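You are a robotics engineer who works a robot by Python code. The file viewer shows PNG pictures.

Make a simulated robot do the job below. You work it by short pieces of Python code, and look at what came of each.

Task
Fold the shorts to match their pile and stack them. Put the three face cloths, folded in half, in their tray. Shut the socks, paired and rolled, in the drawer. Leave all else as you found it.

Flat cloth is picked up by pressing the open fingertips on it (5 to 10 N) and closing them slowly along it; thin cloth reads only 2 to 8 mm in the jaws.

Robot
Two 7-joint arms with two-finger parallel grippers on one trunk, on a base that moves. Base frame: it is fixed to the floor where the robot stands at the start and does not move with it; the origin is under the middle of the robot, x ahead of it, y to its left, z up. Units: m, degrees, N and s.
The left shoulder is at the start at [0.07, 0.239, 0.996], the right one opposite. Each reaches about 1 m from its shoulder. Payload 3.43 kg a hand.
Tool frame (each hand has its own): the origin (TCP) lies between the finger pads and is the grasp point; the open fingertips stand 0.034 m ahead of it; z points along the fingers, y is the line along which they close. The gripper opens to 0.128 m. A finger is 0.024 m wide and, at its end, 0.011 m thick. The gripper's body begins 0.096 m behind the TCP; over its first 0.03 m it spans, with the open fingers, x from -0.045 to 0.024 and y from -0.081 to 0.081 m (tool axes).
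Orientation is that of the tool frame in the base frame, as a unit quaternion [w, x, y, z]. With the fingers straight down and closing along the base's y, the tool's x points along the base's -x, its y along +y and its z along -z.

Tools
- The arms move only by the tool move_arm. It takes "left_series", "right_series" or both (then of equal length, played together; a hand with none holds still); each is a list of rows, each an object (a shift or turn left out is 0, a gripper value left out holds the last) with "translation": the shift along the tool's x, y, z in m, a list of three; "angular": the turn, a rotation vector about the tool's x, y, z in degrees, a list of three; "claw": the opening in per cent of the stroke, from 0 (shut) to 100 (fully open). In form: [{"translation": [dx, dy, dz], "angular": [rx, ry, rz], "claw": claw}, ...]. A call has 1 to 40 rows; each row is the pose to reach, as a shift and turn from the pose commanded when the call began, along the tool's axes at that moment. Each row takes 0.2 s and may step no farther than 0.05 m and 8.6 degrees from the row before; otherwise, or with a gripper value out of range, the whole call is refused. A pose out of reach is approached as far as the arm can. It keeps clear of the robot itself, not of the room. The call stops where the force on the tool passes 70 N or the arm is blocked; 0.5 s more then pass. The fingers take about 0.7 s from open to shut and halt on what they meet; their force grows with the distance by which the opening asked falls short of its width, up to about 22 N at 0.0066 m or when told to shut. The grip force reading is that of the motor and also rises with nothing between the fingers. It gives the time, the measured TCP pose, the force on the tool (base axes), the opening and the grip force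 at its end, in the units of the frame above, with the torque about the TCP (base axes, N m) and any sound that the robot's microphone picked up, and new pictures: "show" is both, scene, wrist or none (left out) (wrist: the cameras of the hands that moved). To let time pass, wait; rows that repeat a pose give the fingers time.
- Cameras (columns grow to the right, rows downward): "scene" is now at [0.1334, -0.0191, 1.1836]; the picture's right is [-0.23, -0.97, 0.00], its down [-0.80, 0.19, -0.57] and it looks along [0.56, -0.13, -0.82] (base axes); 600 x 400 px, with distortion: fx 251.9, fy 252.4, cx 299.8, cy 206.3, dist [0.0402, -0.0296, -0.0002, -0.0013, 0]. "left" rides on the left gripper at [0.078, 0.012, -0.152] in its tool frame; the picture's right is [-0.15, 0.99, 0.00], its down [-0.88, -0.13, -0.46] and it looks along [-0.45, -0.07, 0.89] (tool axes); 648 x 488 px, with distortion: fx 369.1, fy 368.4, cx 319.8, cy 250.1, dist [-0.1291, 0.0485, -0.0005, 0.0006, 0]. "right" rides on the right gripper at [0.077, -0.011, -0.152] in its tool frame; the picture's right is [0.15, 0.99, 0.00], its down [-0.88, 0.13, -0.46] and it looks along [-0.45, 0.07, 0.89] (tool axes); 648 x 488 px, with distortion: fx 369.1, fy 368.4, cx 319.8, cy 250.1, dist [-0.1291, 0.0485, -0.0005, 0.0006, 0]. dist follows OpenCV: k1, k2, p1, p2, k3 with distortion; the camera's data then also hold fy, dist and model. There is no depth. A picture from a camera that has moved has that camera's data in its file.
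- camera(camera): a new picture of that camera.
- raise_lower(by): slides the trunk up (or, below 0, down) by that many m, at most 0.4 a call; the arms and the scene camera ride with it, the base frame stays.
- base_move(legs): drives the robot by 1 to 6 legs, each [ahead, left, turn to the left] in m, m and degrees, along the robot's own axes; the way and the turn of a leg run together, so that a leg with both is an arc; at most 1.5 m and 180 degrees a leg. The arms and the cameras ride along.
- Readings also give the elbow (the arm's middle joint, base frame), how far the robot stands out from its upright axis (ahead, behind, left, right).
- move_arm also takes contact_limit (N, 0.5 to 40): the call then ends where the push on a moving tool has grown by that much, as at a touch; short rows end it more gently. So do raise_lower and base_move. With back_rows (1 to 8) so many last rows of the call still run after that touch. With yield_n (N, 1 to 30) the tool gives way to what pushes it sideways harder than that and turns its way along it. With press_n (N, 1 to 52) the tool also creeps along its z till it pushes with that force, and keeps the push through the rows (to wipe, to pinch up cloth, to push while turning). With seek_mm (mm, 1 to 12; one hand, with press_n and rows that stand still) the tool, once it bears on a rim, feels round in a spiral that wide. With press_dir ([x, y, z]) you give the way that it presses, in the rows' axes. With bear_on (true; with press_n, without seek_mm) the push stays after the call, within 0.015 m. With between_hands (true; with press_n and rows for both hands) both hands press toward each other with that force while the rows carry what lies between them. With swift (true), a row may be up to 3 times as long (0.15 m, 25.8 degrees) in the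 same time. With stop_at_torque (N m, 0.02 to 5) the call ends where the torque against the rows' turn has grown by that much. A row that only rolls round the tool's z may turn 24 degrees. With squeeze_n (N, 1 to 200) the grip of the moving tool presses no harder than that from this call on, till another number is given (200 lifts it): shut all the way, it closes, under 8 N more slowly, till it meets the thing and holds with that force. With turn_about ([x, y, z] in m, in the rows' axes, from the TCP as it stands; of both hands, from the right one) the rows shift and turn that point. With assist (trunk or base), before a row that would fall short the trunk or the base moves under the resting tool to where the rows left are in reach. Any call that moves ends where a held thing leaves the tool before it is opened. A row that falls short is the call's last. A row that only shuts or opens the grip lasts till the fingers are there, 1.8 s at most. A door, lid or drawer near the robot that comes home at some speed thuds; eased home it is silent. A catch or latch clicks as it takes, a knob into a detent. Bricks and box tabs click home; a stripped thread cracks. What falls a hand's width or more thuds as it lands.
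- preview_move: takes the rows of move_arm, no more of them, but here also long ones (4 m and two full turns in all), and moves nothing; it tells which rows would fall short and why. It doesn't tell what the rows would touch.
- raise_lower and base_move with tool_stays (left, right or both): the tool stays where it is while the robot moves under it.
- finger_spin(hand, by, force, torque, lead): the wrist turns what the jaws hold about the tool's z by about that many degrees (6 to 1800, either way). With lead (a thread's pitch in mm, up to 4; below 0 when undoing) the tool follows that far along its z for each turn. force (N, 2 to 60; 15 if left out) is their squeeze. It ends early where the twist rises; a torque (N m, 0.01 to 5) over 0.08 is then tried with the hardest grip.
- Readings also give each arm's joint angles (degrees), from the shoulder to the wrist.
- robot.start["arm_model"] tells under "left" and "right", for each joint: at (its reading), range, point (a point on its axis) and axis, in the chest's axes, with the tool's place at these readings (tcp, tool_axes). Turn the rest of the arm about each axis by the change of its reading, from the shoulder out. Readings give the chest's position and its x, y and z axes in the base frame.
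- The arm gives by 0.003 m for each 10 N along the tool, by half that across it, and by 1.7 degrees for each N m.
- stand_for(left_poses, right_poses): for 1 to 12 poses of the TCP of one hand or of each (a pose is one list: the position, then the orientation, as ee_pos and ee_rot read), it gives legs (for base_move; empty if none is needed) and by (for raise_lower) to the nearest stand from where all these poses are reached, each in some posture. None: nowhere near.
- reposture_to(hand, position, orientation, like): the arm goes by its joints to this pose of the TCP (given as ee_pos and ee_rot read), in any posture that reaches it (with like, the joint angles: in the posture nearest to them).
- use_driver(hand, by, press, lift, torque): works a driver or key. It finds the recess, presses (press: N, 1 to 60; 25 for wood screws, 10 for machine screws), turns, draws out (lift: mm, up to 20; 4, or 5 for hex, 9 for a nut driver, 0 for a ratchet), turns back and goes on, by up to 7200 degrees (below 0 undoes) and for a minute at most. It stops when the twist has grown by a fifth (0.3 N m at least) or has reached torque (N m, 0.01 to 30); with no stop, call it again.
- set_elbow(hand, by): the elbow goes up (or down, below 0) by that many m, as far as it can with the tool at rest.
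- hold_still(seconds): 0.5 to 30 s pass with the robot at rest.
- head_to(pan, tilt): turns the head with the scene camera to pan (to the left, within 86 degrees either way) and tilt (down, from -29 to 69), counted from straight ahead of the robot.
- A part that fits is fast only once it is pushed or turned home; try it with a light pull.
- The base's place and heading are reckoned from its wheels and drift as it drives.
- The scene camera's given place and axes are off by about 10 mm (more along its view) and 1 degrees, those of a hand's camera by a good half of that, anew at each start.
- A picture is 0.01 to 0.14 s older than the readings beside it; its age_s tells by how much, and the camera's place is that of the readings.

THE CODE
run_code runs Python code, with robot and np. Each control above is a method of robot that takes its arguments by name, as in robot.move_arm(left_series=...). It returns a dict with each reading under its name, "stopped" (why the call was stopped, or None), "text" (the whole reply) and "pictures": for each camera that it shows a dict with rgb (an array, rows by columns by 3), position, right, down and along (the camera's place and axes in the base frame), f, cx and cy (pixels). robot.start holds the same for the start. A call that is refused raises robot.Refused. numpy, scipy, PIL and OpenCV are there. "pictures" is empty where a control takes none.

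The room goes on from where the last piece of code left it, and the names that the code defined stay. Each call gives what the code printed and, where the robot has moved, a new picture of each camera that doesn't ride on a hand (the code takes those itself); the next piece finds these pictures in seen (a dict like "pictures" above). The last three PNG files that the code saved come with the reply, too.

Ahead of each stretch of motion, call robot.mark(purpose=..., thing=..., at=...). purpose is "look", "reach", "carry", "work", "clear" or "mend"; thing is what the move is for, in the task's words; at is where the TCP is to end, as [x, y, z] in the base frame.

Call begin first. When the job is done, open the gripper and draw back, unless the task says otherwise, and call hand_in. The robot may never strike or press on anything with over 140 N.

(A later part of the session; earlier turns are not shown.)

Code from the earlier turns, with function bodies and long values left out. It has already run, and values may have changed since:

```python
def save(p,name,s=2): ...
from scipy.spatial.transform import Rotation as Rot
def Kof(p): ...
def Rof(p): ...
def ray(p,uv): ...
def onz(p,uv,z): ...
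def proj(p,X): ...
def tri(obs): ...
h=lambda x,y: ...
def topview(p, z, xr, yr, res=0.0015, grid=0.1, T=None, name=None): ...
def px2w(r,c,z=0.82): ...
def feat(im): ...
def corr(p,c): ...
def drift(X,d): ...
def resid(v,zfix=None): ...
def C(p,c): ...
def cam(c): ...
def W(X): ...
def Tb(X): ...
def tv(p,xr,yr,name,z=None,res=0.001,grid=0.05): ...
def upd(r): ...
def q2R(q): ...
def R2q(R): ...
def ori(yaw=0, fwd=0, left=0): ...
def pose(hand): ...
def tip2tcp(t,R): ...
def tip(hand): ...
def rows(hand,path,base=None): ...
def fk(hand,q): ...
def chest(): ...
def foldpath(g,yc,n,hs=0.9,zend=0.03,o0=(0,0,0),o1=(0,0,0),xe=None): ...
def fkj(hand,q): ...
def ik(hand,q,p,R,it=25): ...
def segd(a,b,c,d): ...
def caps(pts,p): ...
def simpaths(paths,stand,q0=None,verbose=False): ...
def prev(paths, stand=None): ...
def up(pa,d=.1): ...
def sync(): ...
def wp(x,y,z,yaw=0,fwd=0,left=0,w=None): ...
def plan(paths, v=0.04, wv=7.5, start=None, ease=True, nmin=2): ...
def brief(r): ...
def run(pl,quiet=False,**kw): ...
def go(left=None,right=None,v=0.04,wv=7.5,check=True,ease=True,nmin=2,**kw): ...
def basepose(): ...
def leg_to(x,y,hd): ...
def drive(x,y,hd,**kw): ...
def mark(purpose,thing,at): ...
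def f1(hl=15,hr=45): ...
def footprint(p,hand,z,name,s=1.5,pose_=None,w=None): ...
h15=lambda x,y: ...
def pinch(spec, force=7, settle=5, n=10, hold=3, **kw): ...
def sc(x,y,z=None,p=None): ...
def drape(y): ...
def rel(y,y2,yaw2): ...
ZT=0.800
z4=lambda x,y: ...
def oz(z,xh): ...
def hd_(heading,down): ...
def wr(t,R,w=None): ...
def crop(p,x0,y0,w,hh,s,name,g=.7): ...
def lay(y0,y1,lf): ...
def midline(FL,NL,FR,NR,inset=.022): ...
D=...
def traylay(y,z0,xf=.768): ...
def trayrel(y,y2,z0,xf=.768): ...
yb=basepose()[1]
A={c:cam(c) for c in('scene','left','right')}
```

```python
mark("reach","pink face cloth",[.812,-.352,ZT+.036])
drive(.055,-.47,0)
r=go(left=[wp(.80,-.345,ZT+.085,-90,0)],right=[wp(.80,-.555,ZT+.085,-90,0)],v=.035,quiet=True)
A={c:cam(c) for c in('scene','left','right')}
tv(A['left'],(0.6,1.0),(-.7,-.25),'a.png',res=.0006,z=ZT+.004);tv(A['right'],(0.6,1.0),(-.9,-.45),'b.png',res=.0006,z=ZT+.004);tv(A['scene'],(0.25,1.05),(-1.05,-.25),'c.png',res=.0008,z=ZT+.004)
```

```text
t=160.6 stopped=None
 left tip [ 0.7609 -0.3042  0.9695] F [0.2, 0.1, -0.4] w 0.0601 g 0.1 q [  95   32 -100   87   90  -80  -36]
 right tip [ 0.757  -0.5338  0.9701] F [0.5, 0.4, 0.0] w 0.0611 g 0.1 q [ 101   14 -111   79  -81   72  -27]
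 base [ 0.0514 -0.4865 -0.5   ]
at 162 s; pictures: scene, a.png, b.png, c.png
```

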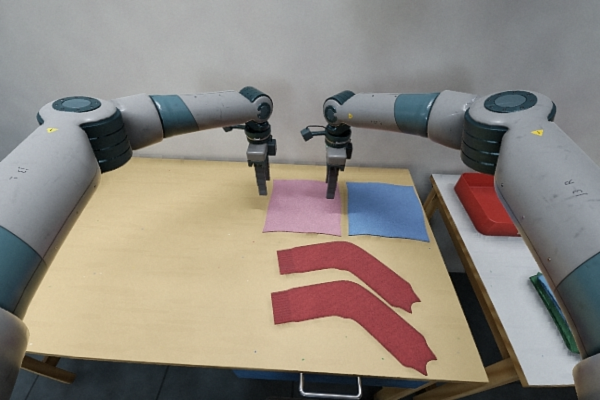

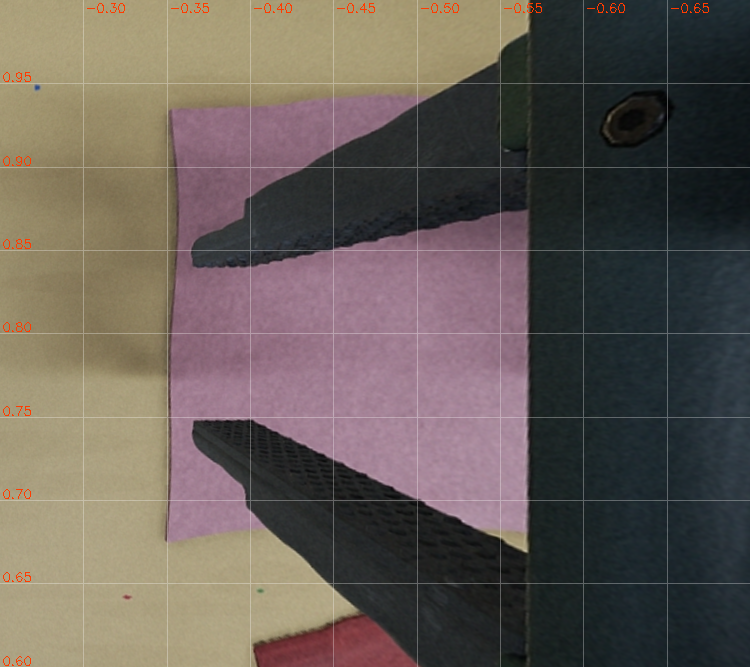

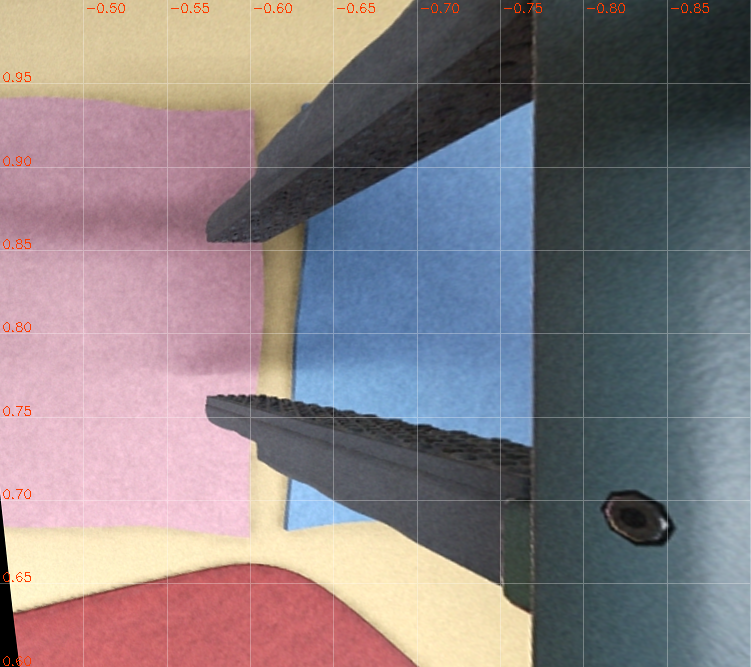

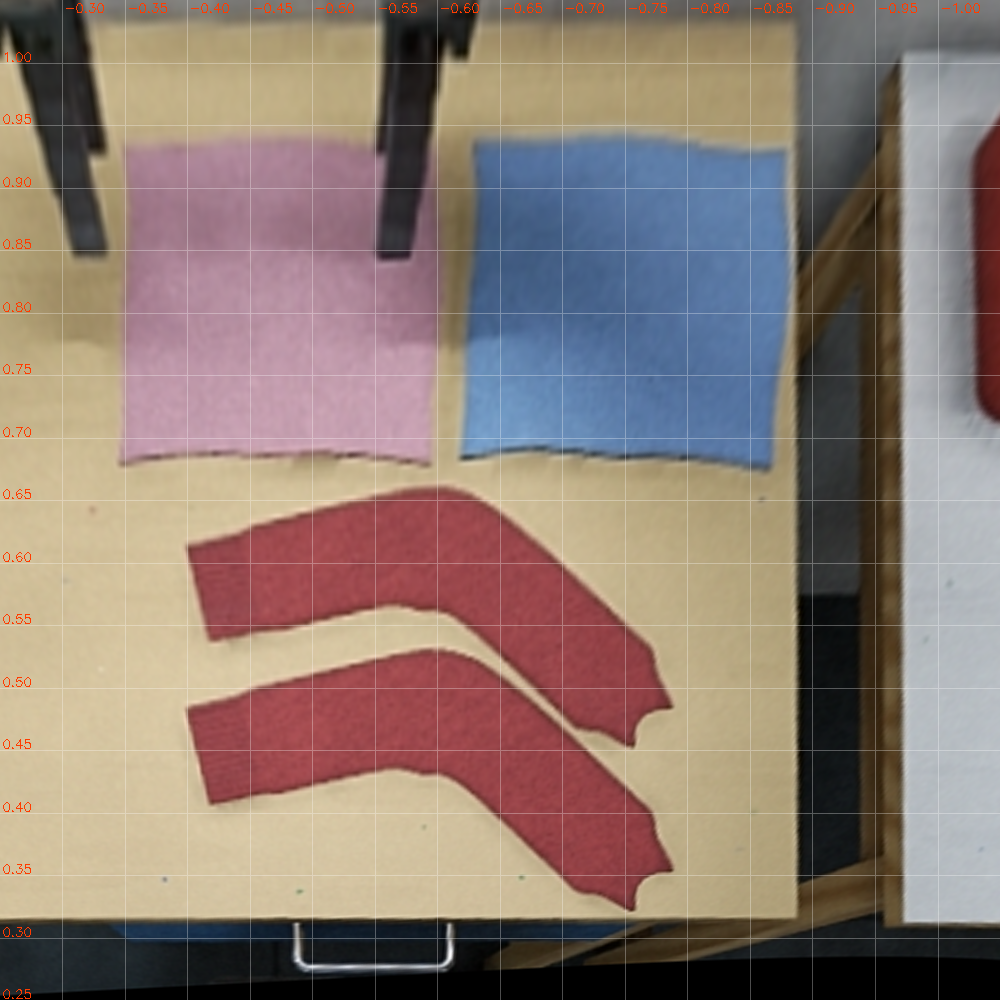

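```python
gl,gr,yw=midline((.935,-.354),(.678,-.354),(.935,-.605),(.680,-.605),inset=.023);print(gl,gr,yw)
def pickcloth(gl,gr,yw,name):
    mark("reach",name,[*gl,ZT+.036])
    go(left=[wp(*gl,ZT+.04,yw),wp(*gl,ZT+.011,yw)],right=[wp(*gr,ZT+.04,yw),wp(*gr,ZT+.011,yw)],v=.03,quiet=True)
    r=pinch({'left':[0,0,0],'right':[0,0,0]},force=7,settle=4,n=11,hold=2)
    save(cam('left'),'a.png',1.2)
    if all(.002<r[h_+'_gripper_width']<.016 for h_ in('left','right')):
        mark("carry",name,[.75,.585,ZT+.06])
        D=np.linalg.norm(gl-gr);b=basepose();ym=b[1]+.06;x=b[0]+.78
        r=go(left=[wp(gl[0],gl[1],ZT+.07,yw,5),wp(x,ym+D/2,ZT+.21,-90,22)],right=[wp(gr[0],gr[1],ZT+.07,yw,5),wp(x,ym-D/2,ZT+.21,-90,22)],v=.035)
        save(cam('left'),'b.png',1.2);save(cam('right'),'c.png',1.2);return D
D=pickcloth(gl,gr,yw,"pink face cloth")
```

```text
[ 0.8066 -0.377 ] [ 0.8074 -0.582 ] -89.77173116984655
t=174.1 stopped=None
 left tip [ 0.8077 -0.377   0.8032] F [0.6, 0.5, 7.3] w 0.0079 g 11.9 q [  80   14 -100   55   88  -74  -47]
 right tip [ 0.8079 -0.5819  0.8045] F [-1.2, 0.0, 7.0] w 0.0076 g 13.8 q [  84    9 -111   51  -80   69  -50]
 left joints allow a turn about the tool's z of: [120.0, -220.0]
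 right joints allow a turn about the tool's z of: [220.0, -120.0]
t=176.6 stopped=None
 left tip [ 0.8316 -0.3244  1.0063] F [-0.8, 0.5, -0.3] w 0.0079 g 11.1 q [ 96  30 -99  86  77 -73 -30]
 right tip [ 0.8305 -0.5288  1.0072] F [0.9, 0.0, -0.7] w 0.0073 g 13.3 q [ 103   14 -111   79  -95   66  -23]
 left joints allow a turn about the tool's z of: [140.0, -210.0]
 right joints allow a turn about the tool's z of: [190.0, -140.0]
at 177 s; pictures: scene, a.png, b.png, c.png
```

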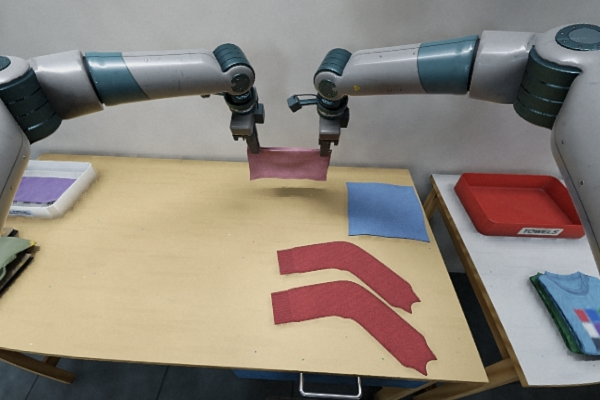

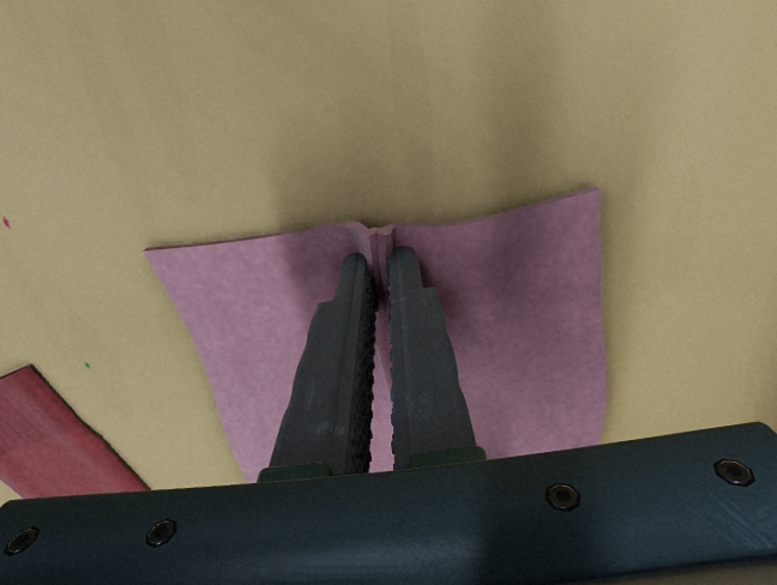

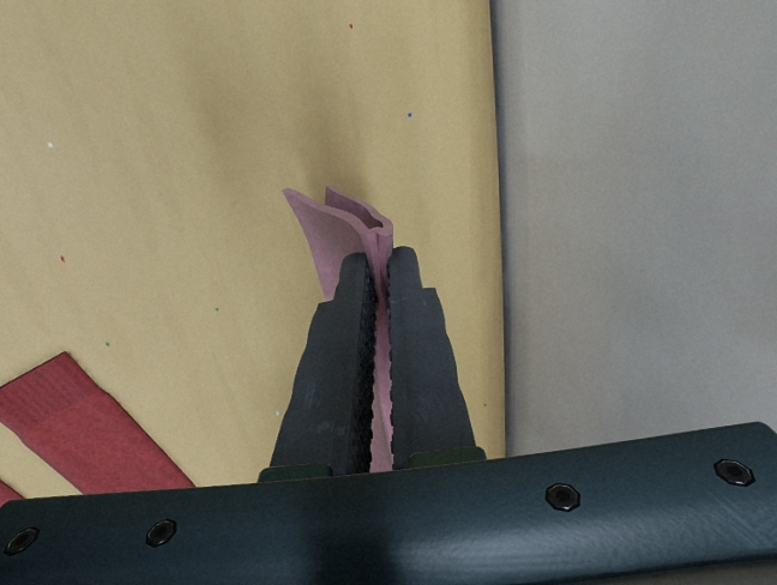

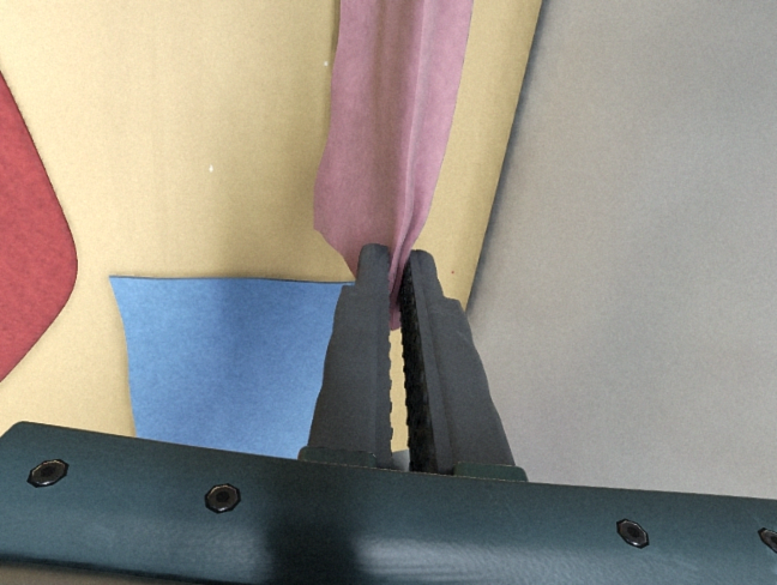

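```python
drive(.03,.305,0)
r=go(left=[wp(.855,.4835+D/2,ZT+.185,-90,24)],right=[wp(.855,.4835-D/2,ZT+.185,-90,24)],v=.03,quiet=True)
A={c:cam(c) for c in('scene','left','right')}
tv(A['left'],(0.6,1.05),(.25,.75),'a.png',res=.0006,z=ZT+.06);tv(A['scene'],(0.6,1.05),(.25,.75),'b.png',res=.0006,z=ZT+.06);save(A['right'],'c.png',1.3)
```

```text
t=182.2 stopped=None
 left tip [0.8153 0.4675 1.006 ] F [-0.2, 0.4, -0.1] w 0.0079 g 11.3 q [ 96  30 -99  86  77 -73 -30]
 right tip [0.8145 0.2626 1.0066] F [0.3, -0.4, -0.8] w 0.0073 g 13.0 q [ 103   14 -111   79  -95   66  -22]
 base [ 0.0367  0.3064 -0.5   ]
at 186 s; pictures: scene, a.png, b.png, c.png
```

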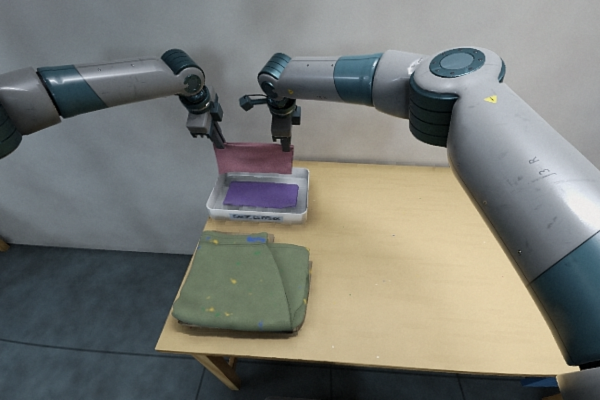

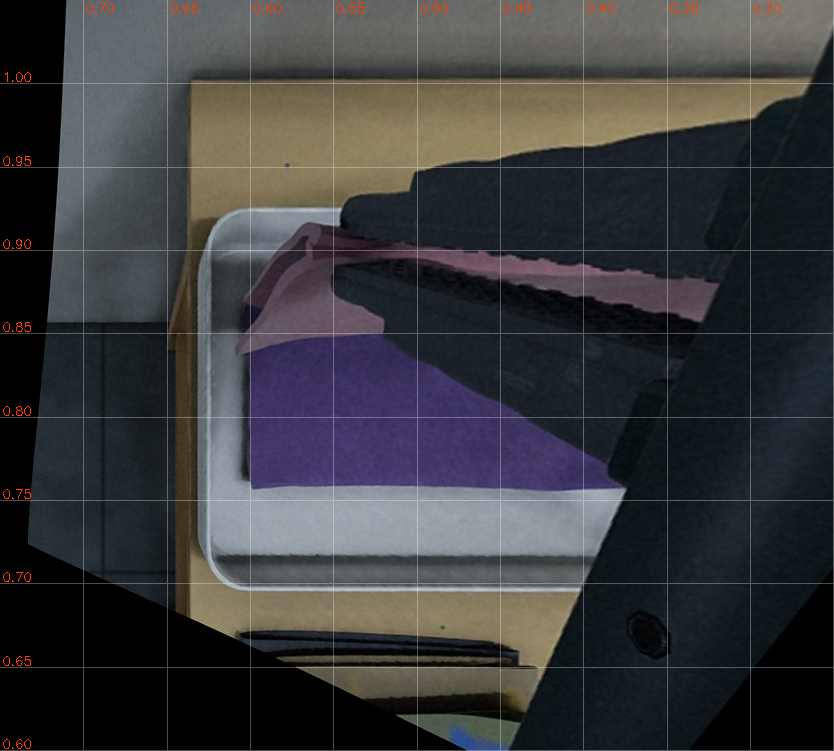

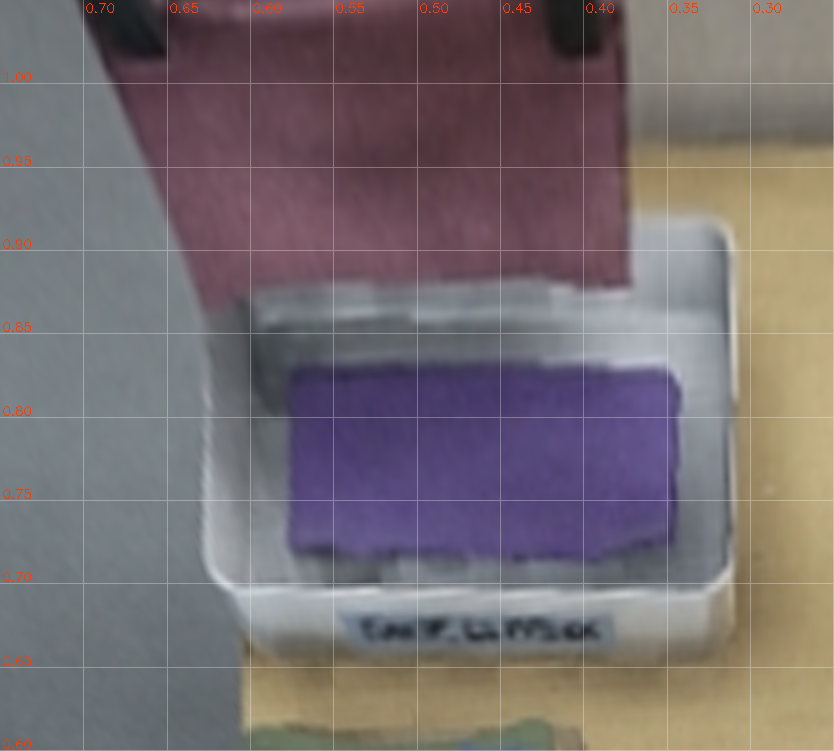

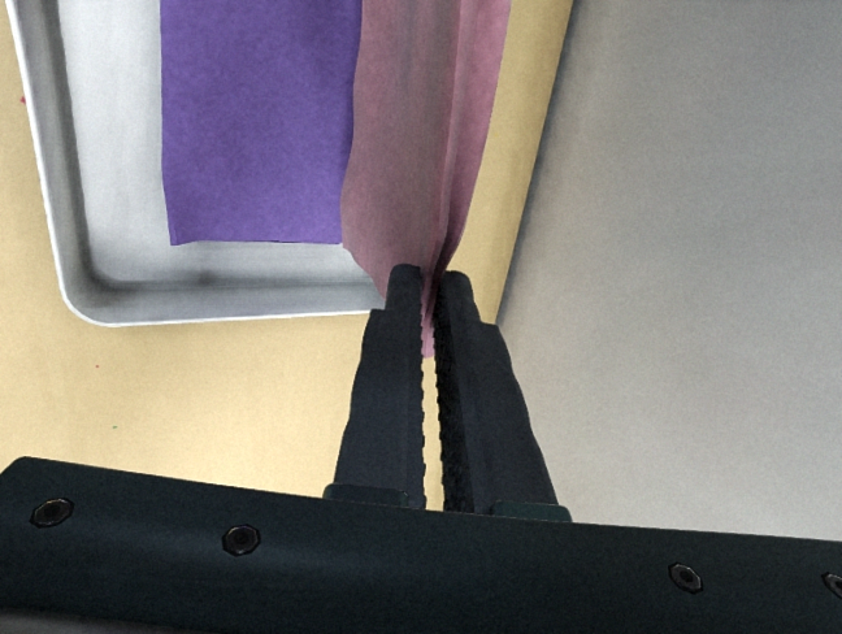

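```python
def traylay(y,z0,xf,ze): return [wp(xf+.10,y,z0+.135,-90,25),wp(xf+.095,y,z0+.10,-90,26),wp(xf+.053,y,z0+.06,-90,30),wp(xf,y,z0+.02+ze,-90,33)]
yt=.470;xf=.778
r=go(left=traylay(yt+D/2,ZT+.011,xf,.008),right=traylay(yt-D/2,ZT+.011,xf,.008),v=.018)
A={c:cam(c) for c in('left','right')}
save(A['left'],'a.png',1.3);save(A['right'],'b.png',1.3)
```

```text
t=188.9 stopped=None
 left tip [0.7779 0.573  0.8394] F [-1.1, 1.0, -0.1] w 0.0076 g 11.2 q [  80   45 -104  100   46  -57  -17]
 right tip [0.7783 0.3686 0.8392] F [1.1, 0.0, -0.2] w 0.0073 g 13.5 q [  91    0 -121   81 -122   58    8]
 left joints allow a turn about the tool's z of: [180.0, -280.0]
 right joints allow a turn about the tool's z of: [200.0, -190.0]
at 189 s; pictures: scene, a.png, b.png
```

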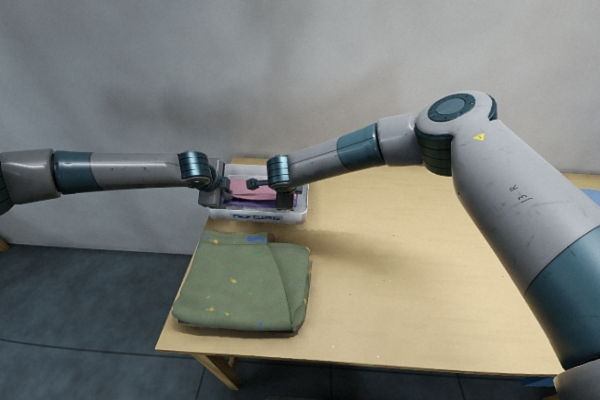

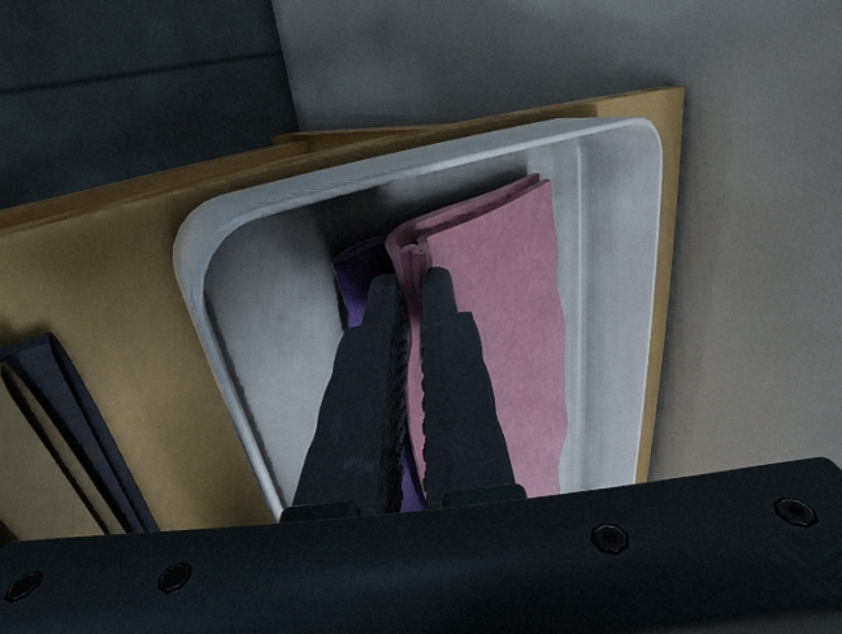

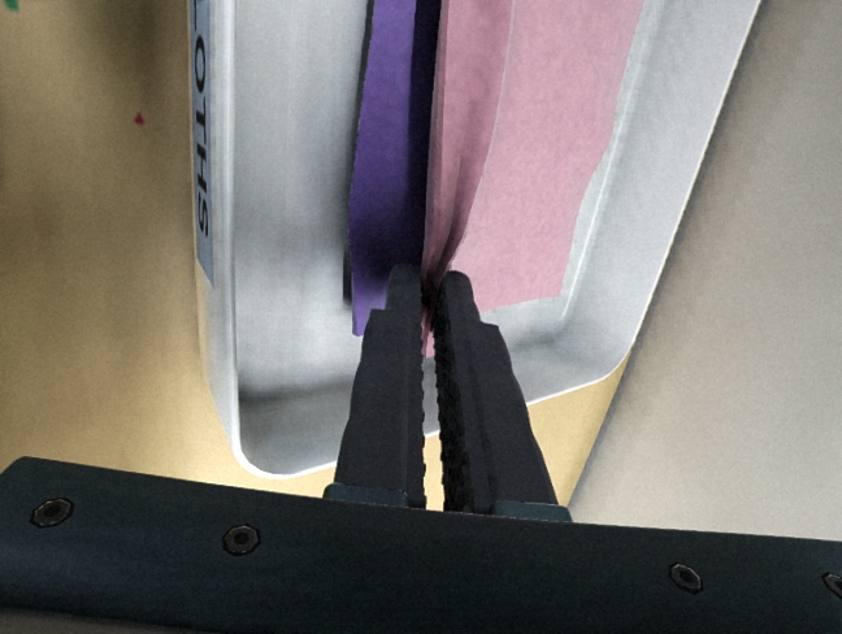

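```python
mark("clear","pink face cloth",[.735,.42,ZT+.2])
yb=basepose()[1]
r=go(left=trayrel(yt+D/2,yb+.10,ZT+.019,xf),right=trayrel(yt-D/2,yb-.13,ZT+.019,xf),v=.035)
A={c:cam(c) for c in('scene','left')}
save(A['left'],'a.png',1.5);tv(A['scene'],(0.6,1.05),(.25,.75),'c.png',res=.0006,z=ZT+.025)
for st in[(.07,-.63,-4,1.246),(.07,-.62,-8,1.246),(.08,-.62,0,1.246)]:
    print(st,prev({'left':[wp(.812,-.648,ZT+.08,-92),wp(.812,-.648,ZT,-92)],'right':[wp(.803,-.852,ZT+.08,-92),wp(.803,-.852,ZT,-92)]},st)[:400])
```

```text
t=192.9 stopped=None
 left tip [0.7352 0.4063 0.9692] F [-0.3, 0.8, 0.3] w 0.0584 g 0.0 q [ 95  24 -98  86  89 -81 -28]
 right tip [0.7337 0.1765 0.9689] F [-0.1, 0.1, 0.0] w 0.0611 g 0.1 q [ 102   24 -110   86  -83   72  -30]
 left joints allow a turn about the tool's z of: [140.0, -200.0]
 right joints allow a turn about the tool's z of: [210.0, -140.0]
(0.07, -0.63, -4, 1.246) every row is in reach
(0.07, -0.62, -8, 1.246) every row is in reach
(0.08, -0.62, 0, 1.246) every row is in reach
at 193 s; pictures: scene, a.png, c.png
```

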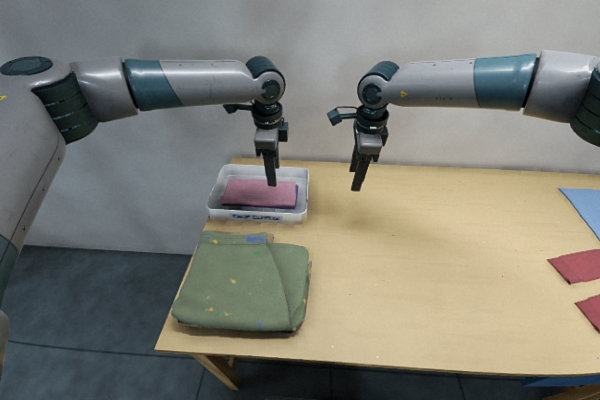

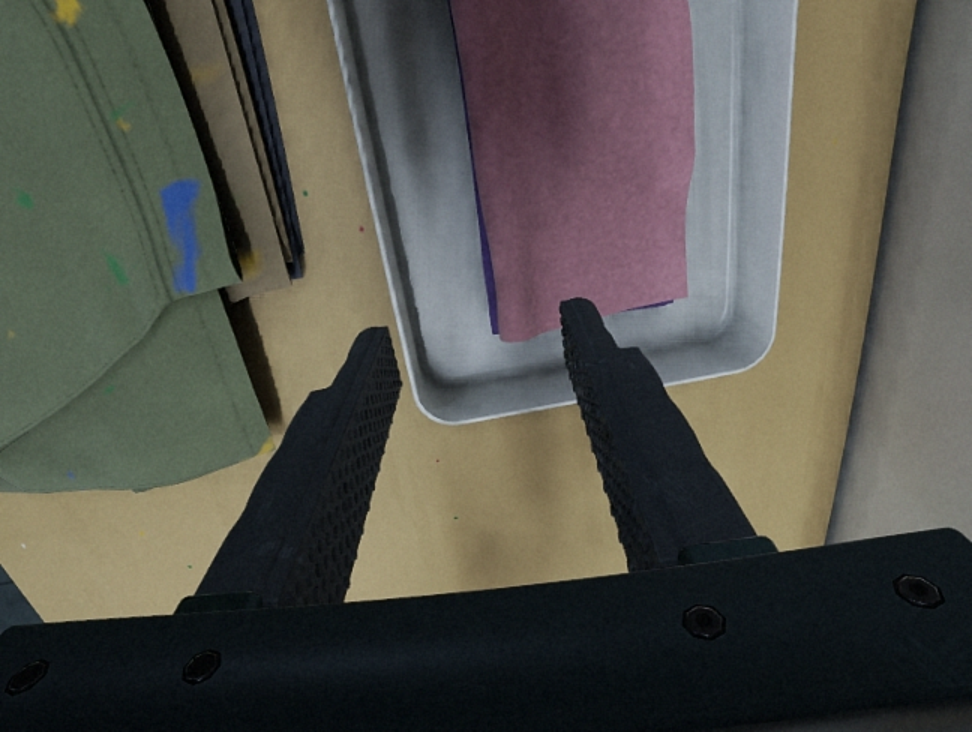

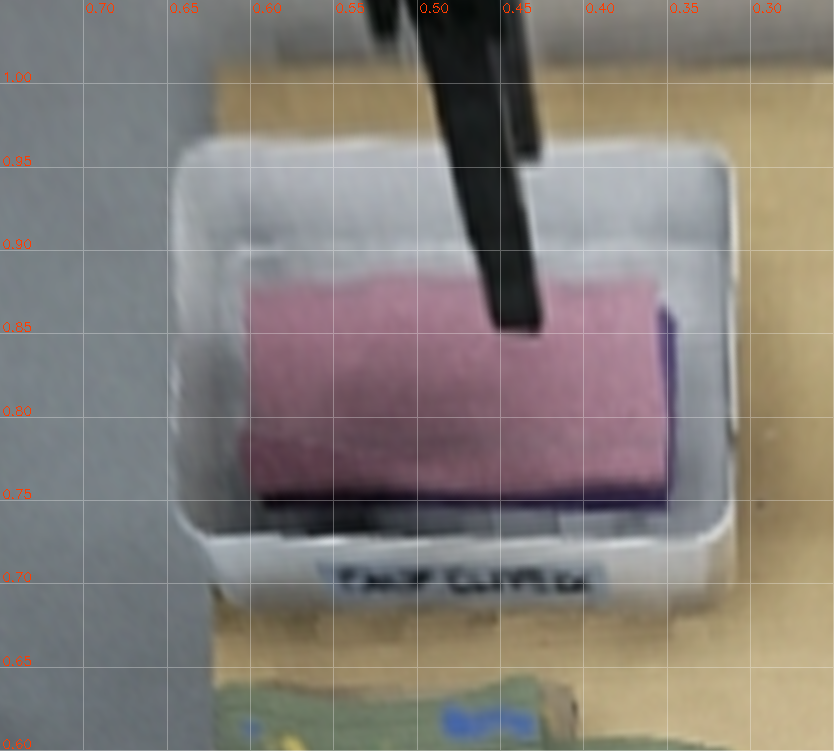

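```python
for st in[(.06,-.575,-8,1.246),(.06,-.575,-5,1.246),(.06,-.575,-11,1.246)]:
    t=prev({'left':[wp(.812,-.648,ZT+.08,-92),wp(.812,-.648,ZT,-92)],'right':[wp(.803,-.852,ZT+.08,-92),wp(.803,-.852,ZT,-92)]},st);print(st,t[:400])
    if 'short' not in t: break
if 'short' not in t:
    mark("reach","blue face cloth",[.812,-.648,ZT+.036])
    b=basepose()
    print(leg_to(*st[:3]))
```

```text
(0.06, -0.575, -8, 1.246) every row is in reach
[0.08857663053334718, -0.8780947239137613, -7.499999999999999]
at 193 s; pictures: scene
```

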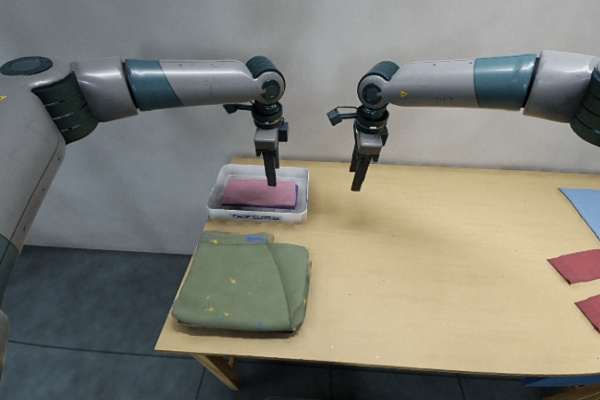

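```python
drive(.058,-.57,-8)
r=go(left=[wp(.805,-.645,ZT+.085,-92,3)],right=[wp(.798,-.86,ZT+.085,-92,3)],v=.035,quiet=True)
A={c:cam(c) for c in('scene','left','right')}
tv(A['left'],(0.6,1.0),(-1.0,-.55),'a.png',res=.0006,z=ZT+.004);tv(A['right'],(0.6,1.0),(-1.0,-.55),'b.png',res=.0006,z=ZT+.004);tv(A['scene'],(0.25,1.05),(-1.05,-.25),'c.png',res=.0008,z=ZT+.004)
```

```text
t=198.0 stopped=None
 left tip [ 0.7676 -0.5881  0.9689] F [0.3, 0.4, 0.3] w 0.0584 g 0.1 q [ 95  24 -98  86  89 -81 -28]
 right tip [ 0.7362 -0.8154  0.9689] F [0.1, 0.5, 0.0] w 0.0611 g 0.0 q [ 102   24 -110   86  -83   72  -30]
 base [ 0.0614 -0.5927 -8.2   ]
at 200 s; pictures: scene, a.png, b.png, c.png
```

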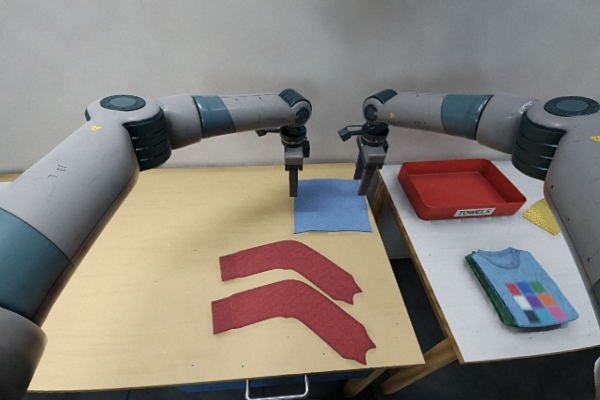

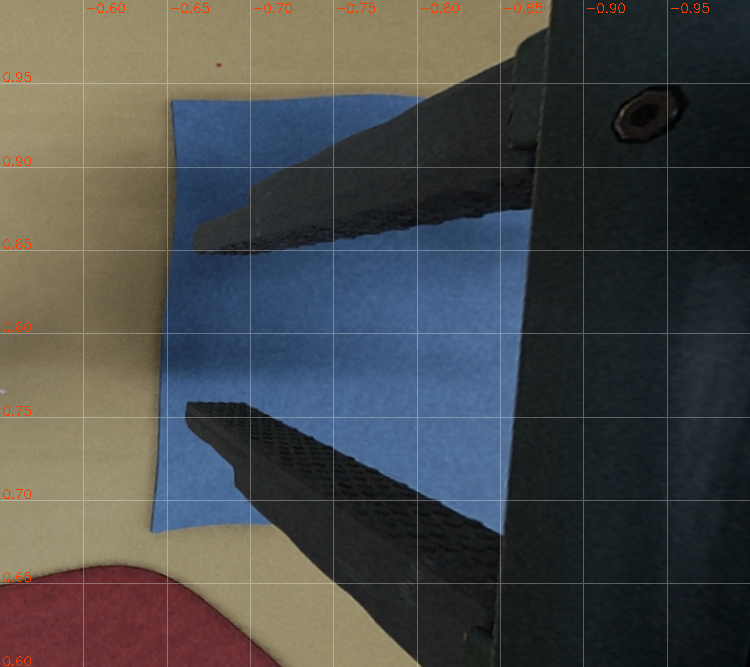

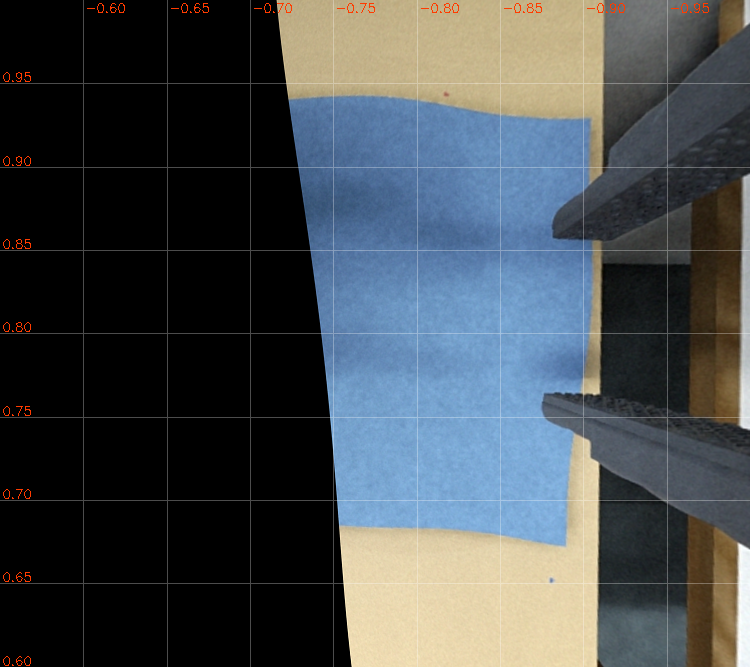

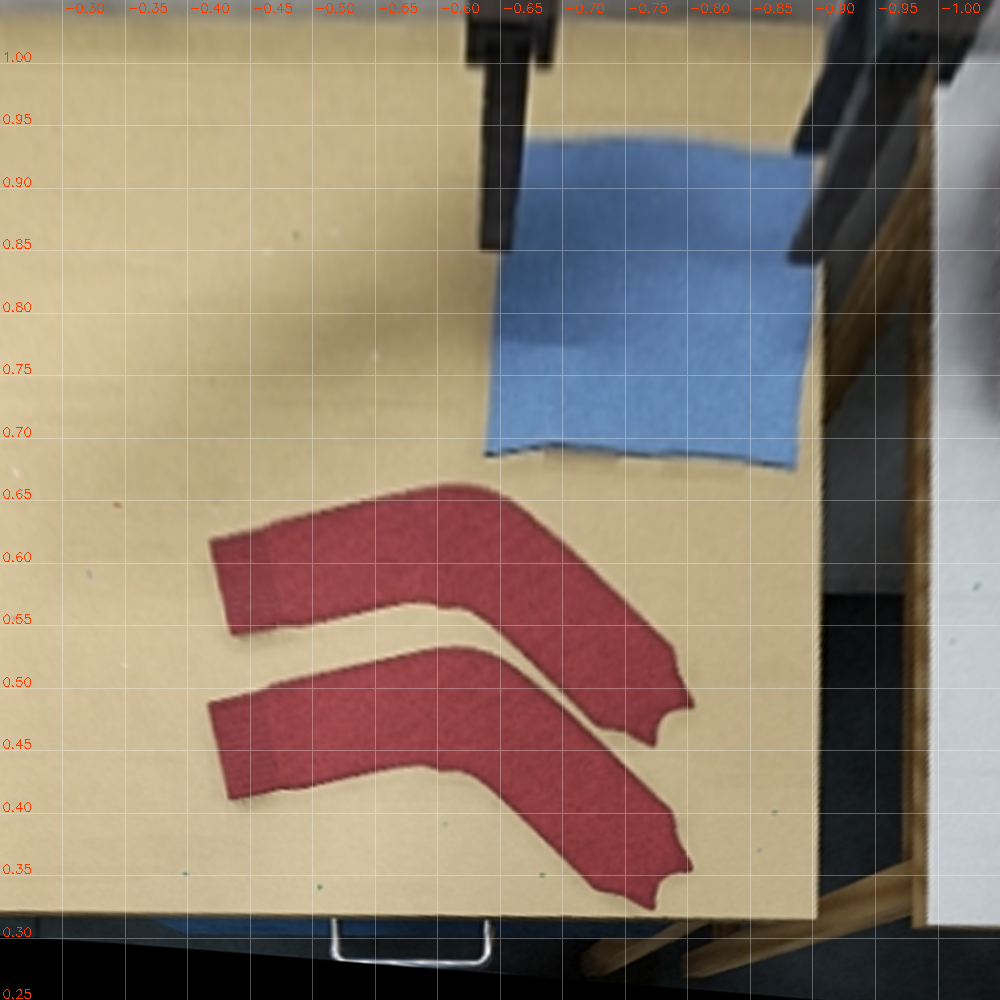

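```python
gl,gr,yw=midline((.940,-.656),(.683,-.644),(.930,-.910),(.675,-.895),inset=.024);print(gl,gr,yw)
def relwp(x,y,z,yaw=0,fwd=0,left=0,w=None):
    b=basepose();Rz=Rot.from_euler('z',b[2],degrees=True);R=Rz*ori(yaw,fwd,left);return wr(Rz.apply([x,y,z])+[b[0],b[1],0],R,w)
name="blue face cloth";mark("reach",name,[*gl,ZT+.036])
go(left=[wp(*gl,ZT+.04,yw),wp(*gl,ZT+.011,yw)],right=[wp(*gr,ZT+.04,yw),wp(*gr,ZT+.011,yw)],v=.03,quiet=True)
r=pinch({'left':[0,0,0],'right':[0,0,0]},force=7,settle=4,n=11,hold=2)
save(cam('left'),'a.png',1.2)
if all(.002<r[h_+'_gripper_width']<.016 for h_ in('left','right')):
    mark("carry",name,[.75,.575,ZT+.07]);D=np.linalg.norm(gl-gr)
    r=go(left=[wp(gl[0],gl[1],ZT+.07,yw,5),relwp(.79,.06+D/2,ZT+.21,-90,22)],right=[wp(gr[0],gr[1],ZT+.07,yw,5),relwp(.79,.06-D/2,ZT+.21,-90,22)],v=.035)
    save(cam('left'),'b.png',1.2);save(cam('right'),'c.png',1.2)
```

```text
[ 0.8106 -0.674 ] [ 0.8034 -0.8785] -92.0413616051877
t=211.8 stopped=None
 left tip [ 0.8109 -0.6753  0.8032] F [2.1, 0.7, 6.9] w 0.0083 g 12.2 q [ 79   3 -98  46  88 -75 -40]
 right tip [ 0.8043 -0.878   0.8048] F [-1.1, 0.1, 6.4] w 0.0076 g 10.7 q [  84   16 -109   50  -82   70  -62]
 left joints allow a turn about the tool's z of: [130.0, -210.0]
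 right joints allow a turn about the tool's z of: [240.0, -100.0]
t=214.4 stopped=None
 left tip [ 0.8666 -0.5429  1.0064] F [0.0, -1.0, -0.4] w 0.0076 g 11.3 q [ 96  29 -98  84  77 -73 -32]
 right tip [ 0.8377 -0.7477  1.0069] F [0.7, 1.0, -0.5] w 0.0073 g 10.6 q [ 102   14 -109   76  -95   67  -25]
 left joints allow a turn about the tool's z of: [140.0, -210.0]
 right joints allow a turn about the tool's z of: [200.0, -140.0]
at 215 s; pictures: scene, a.png, b.png, c.png
```

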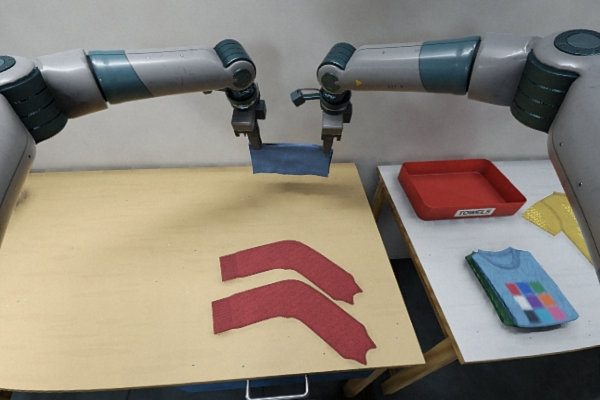

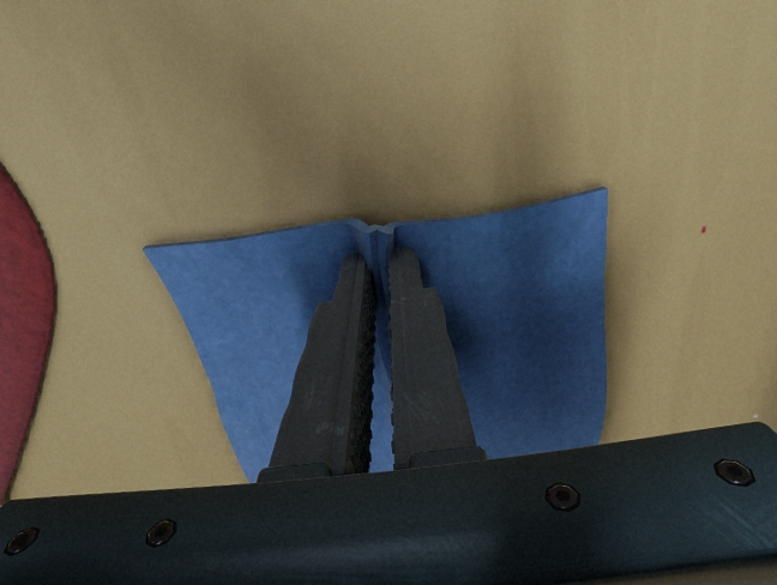

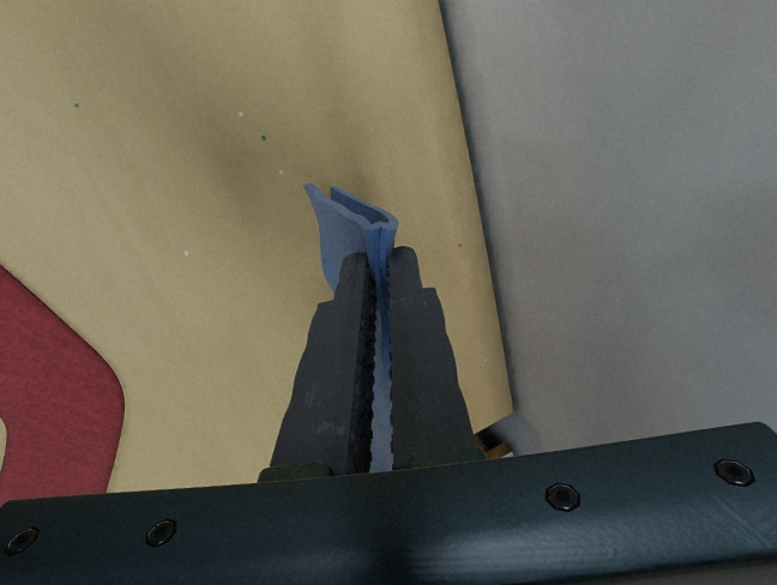

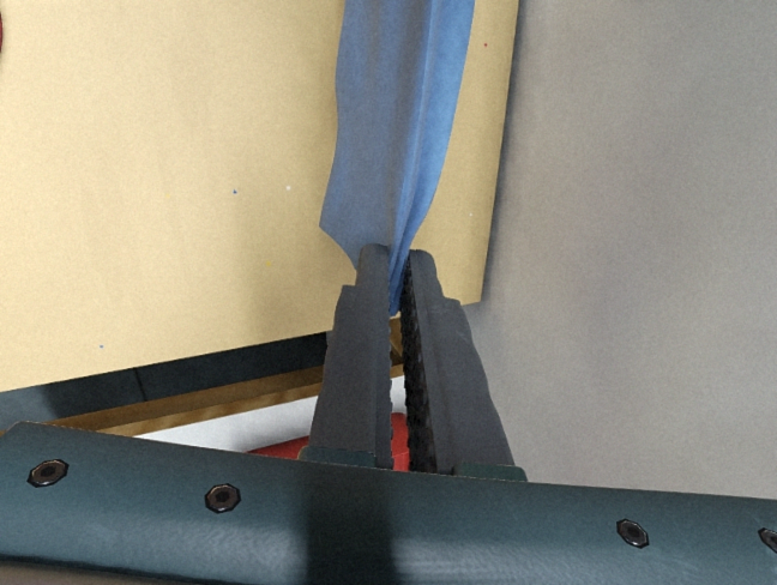

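```python
drive(.035,.28,0)
r=go(left=[wp(.865,.455+D/2,ZT+.19,-90,24)],right=[wp(.865,.455-D/2,ZT+.19,-90,24)],v=.03,quiet=True)
A={c:cam(c) for c in('scene','left','right')}
tv(A['left'],(0.6,1.05),(.25,.75),'a.png',res=.0006,z=ZT+.06);tv(A['scene'],(0.6,1.05),(.25,.75),'b.png',res=.0006,z=ZT+.06);tv(A['left'],(0.6,1.05),(.25,.75),'c.png',res=.0006,z=ZT+.025)
```

```text
t=219.3 stopped=None
 left tip [0.8317 0.4538 1.0061] F [-0.1, -0.5, -0.6] w 0.0076 g 11.5 q [ 96  29 -98  84  77 -73 -32]
 right tip [0.8309 0.2471 1.0071] F [0.6, 1.6, -0.6] w 0.0073 g 10.6 q [ 102   14 -109   76  -95   67  -25]
 base [ 0.0399  0.2966 -0.5   ]
at 222 s; pictures: scene, a.png, b.png, c.png
```

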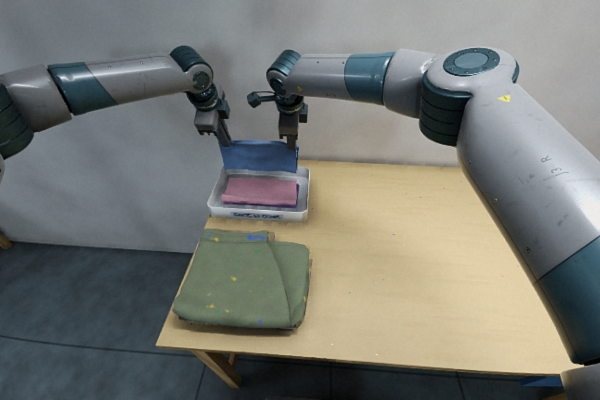

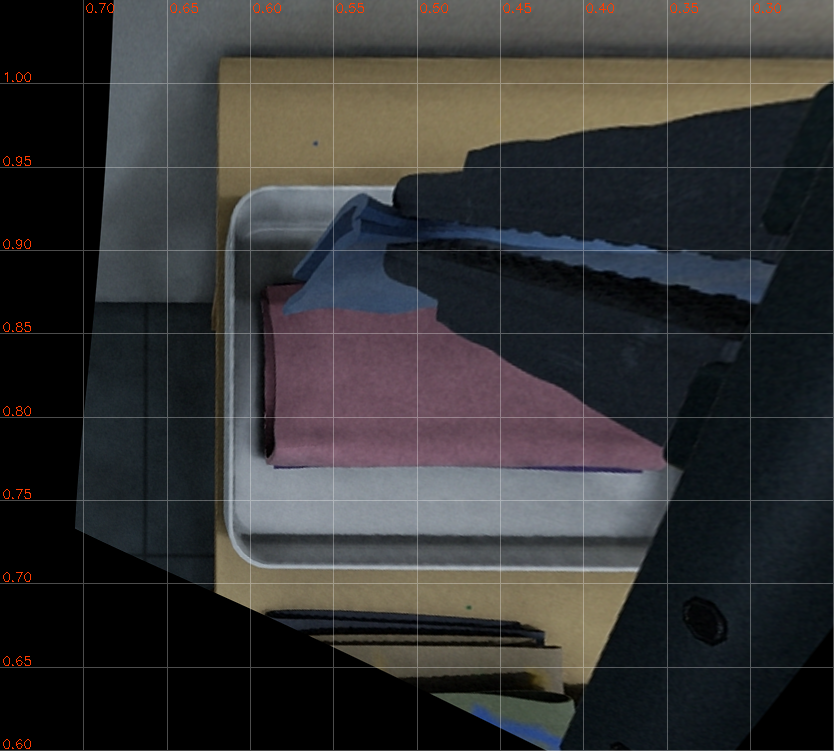

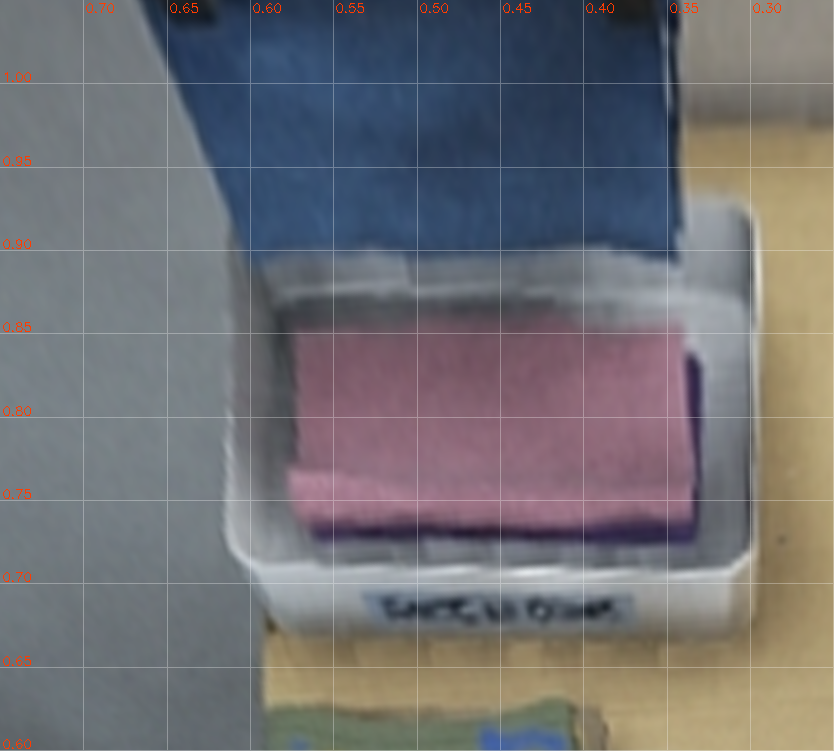

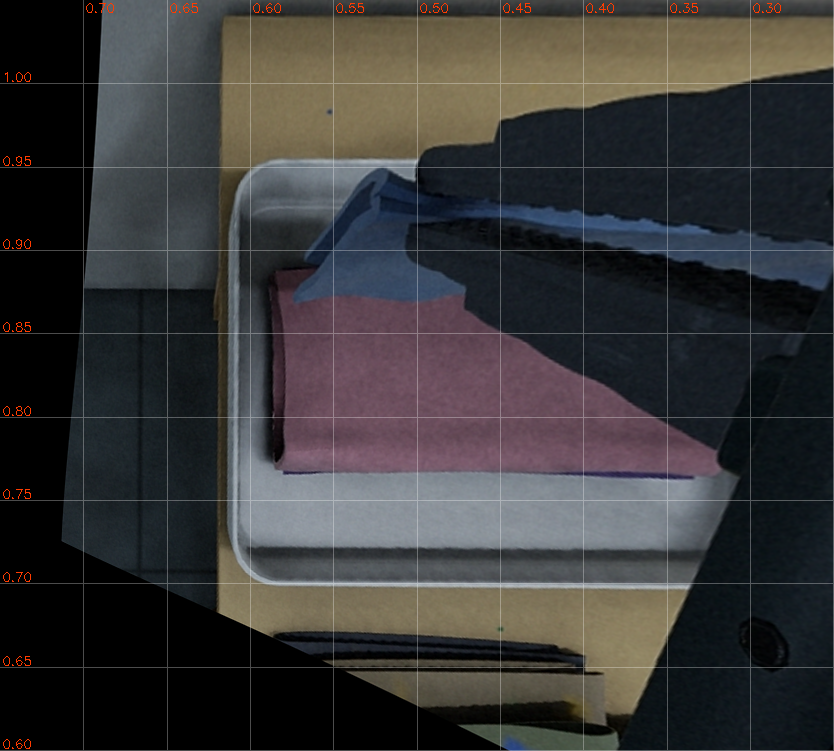

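```python
yt=.457;xf=.789
r=go(left=traylay(yt+D/2,ZT+.019,xf,.016),right=traylay(yt-D/2,ZT+.019,xf,.016),v=.018)
save(cam('left'),'a.png',1.3)
mark("clear","blue face cloth",[.62,.45,ZT+.2])
yb=basepose()[1]
def trayrel2(y,y2,z0): return [wp(xf-.002,y,z0+.022,-90,33,w=.03),wp(xf-.018,y,z0+.052,-90,28),wp(xf-.03,y,z0+.095,-90,18),wp(.64,y2,ZT+.19,-90,3,w=.06)]
r=go(left=trayrel2(yt+D/2,yb+.17,ZT+.035),right=trayrel2(yt-D/2,yb-.17,ZT+.035),v=.035)
A={c:cam(c) for c in('scene','left')}
save(A['left'],'b.png',1.5);tv(A['scene'],(0.6,1.05),(.25,.75),'c.png',res=.0006,z=ZT+.035)
```

```text
t=226.0 stopped=None
 left tip [0.7889 0.5597 0.8554] F [-0.7, 0.4, -0.1] w 0.0076 g 12.2 q [  82   45 -103   99   48  -58  -19]
 right tip [0.7891 0.3534 0.8549] F [1.3, 0.5, -0.4] w 0.0073 g 10.4 q [  92    1 -120   81 -121   59    6]
 left joints allow a turn about the tool's z of: [180.0, -280.0]
 right joints allow a turn about the tool's z of: [200.0, -190.0]
t=229.7 stopped=None
 left tip [0.6396 0.4689 0.9892] F [-0.3, 0.2, 0.2] w 0.0584 g 0.1 q [ 97  38 -98 108  91 -84 -21]
 right tip [0.6399 0.1276 0.9884] F [1.1, 0.7, 1.0] w 0.0587 g 0.1 q [ 106   35 -110  107  -84   74  -21]
 left joints allow a turn about the tool's z of: [150.0, -190.0]
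 right joints allow a turn about the tool's z of: [200.0, -150.0]
at 230 s; pictures: scene, a.png, b.png, c.png
```

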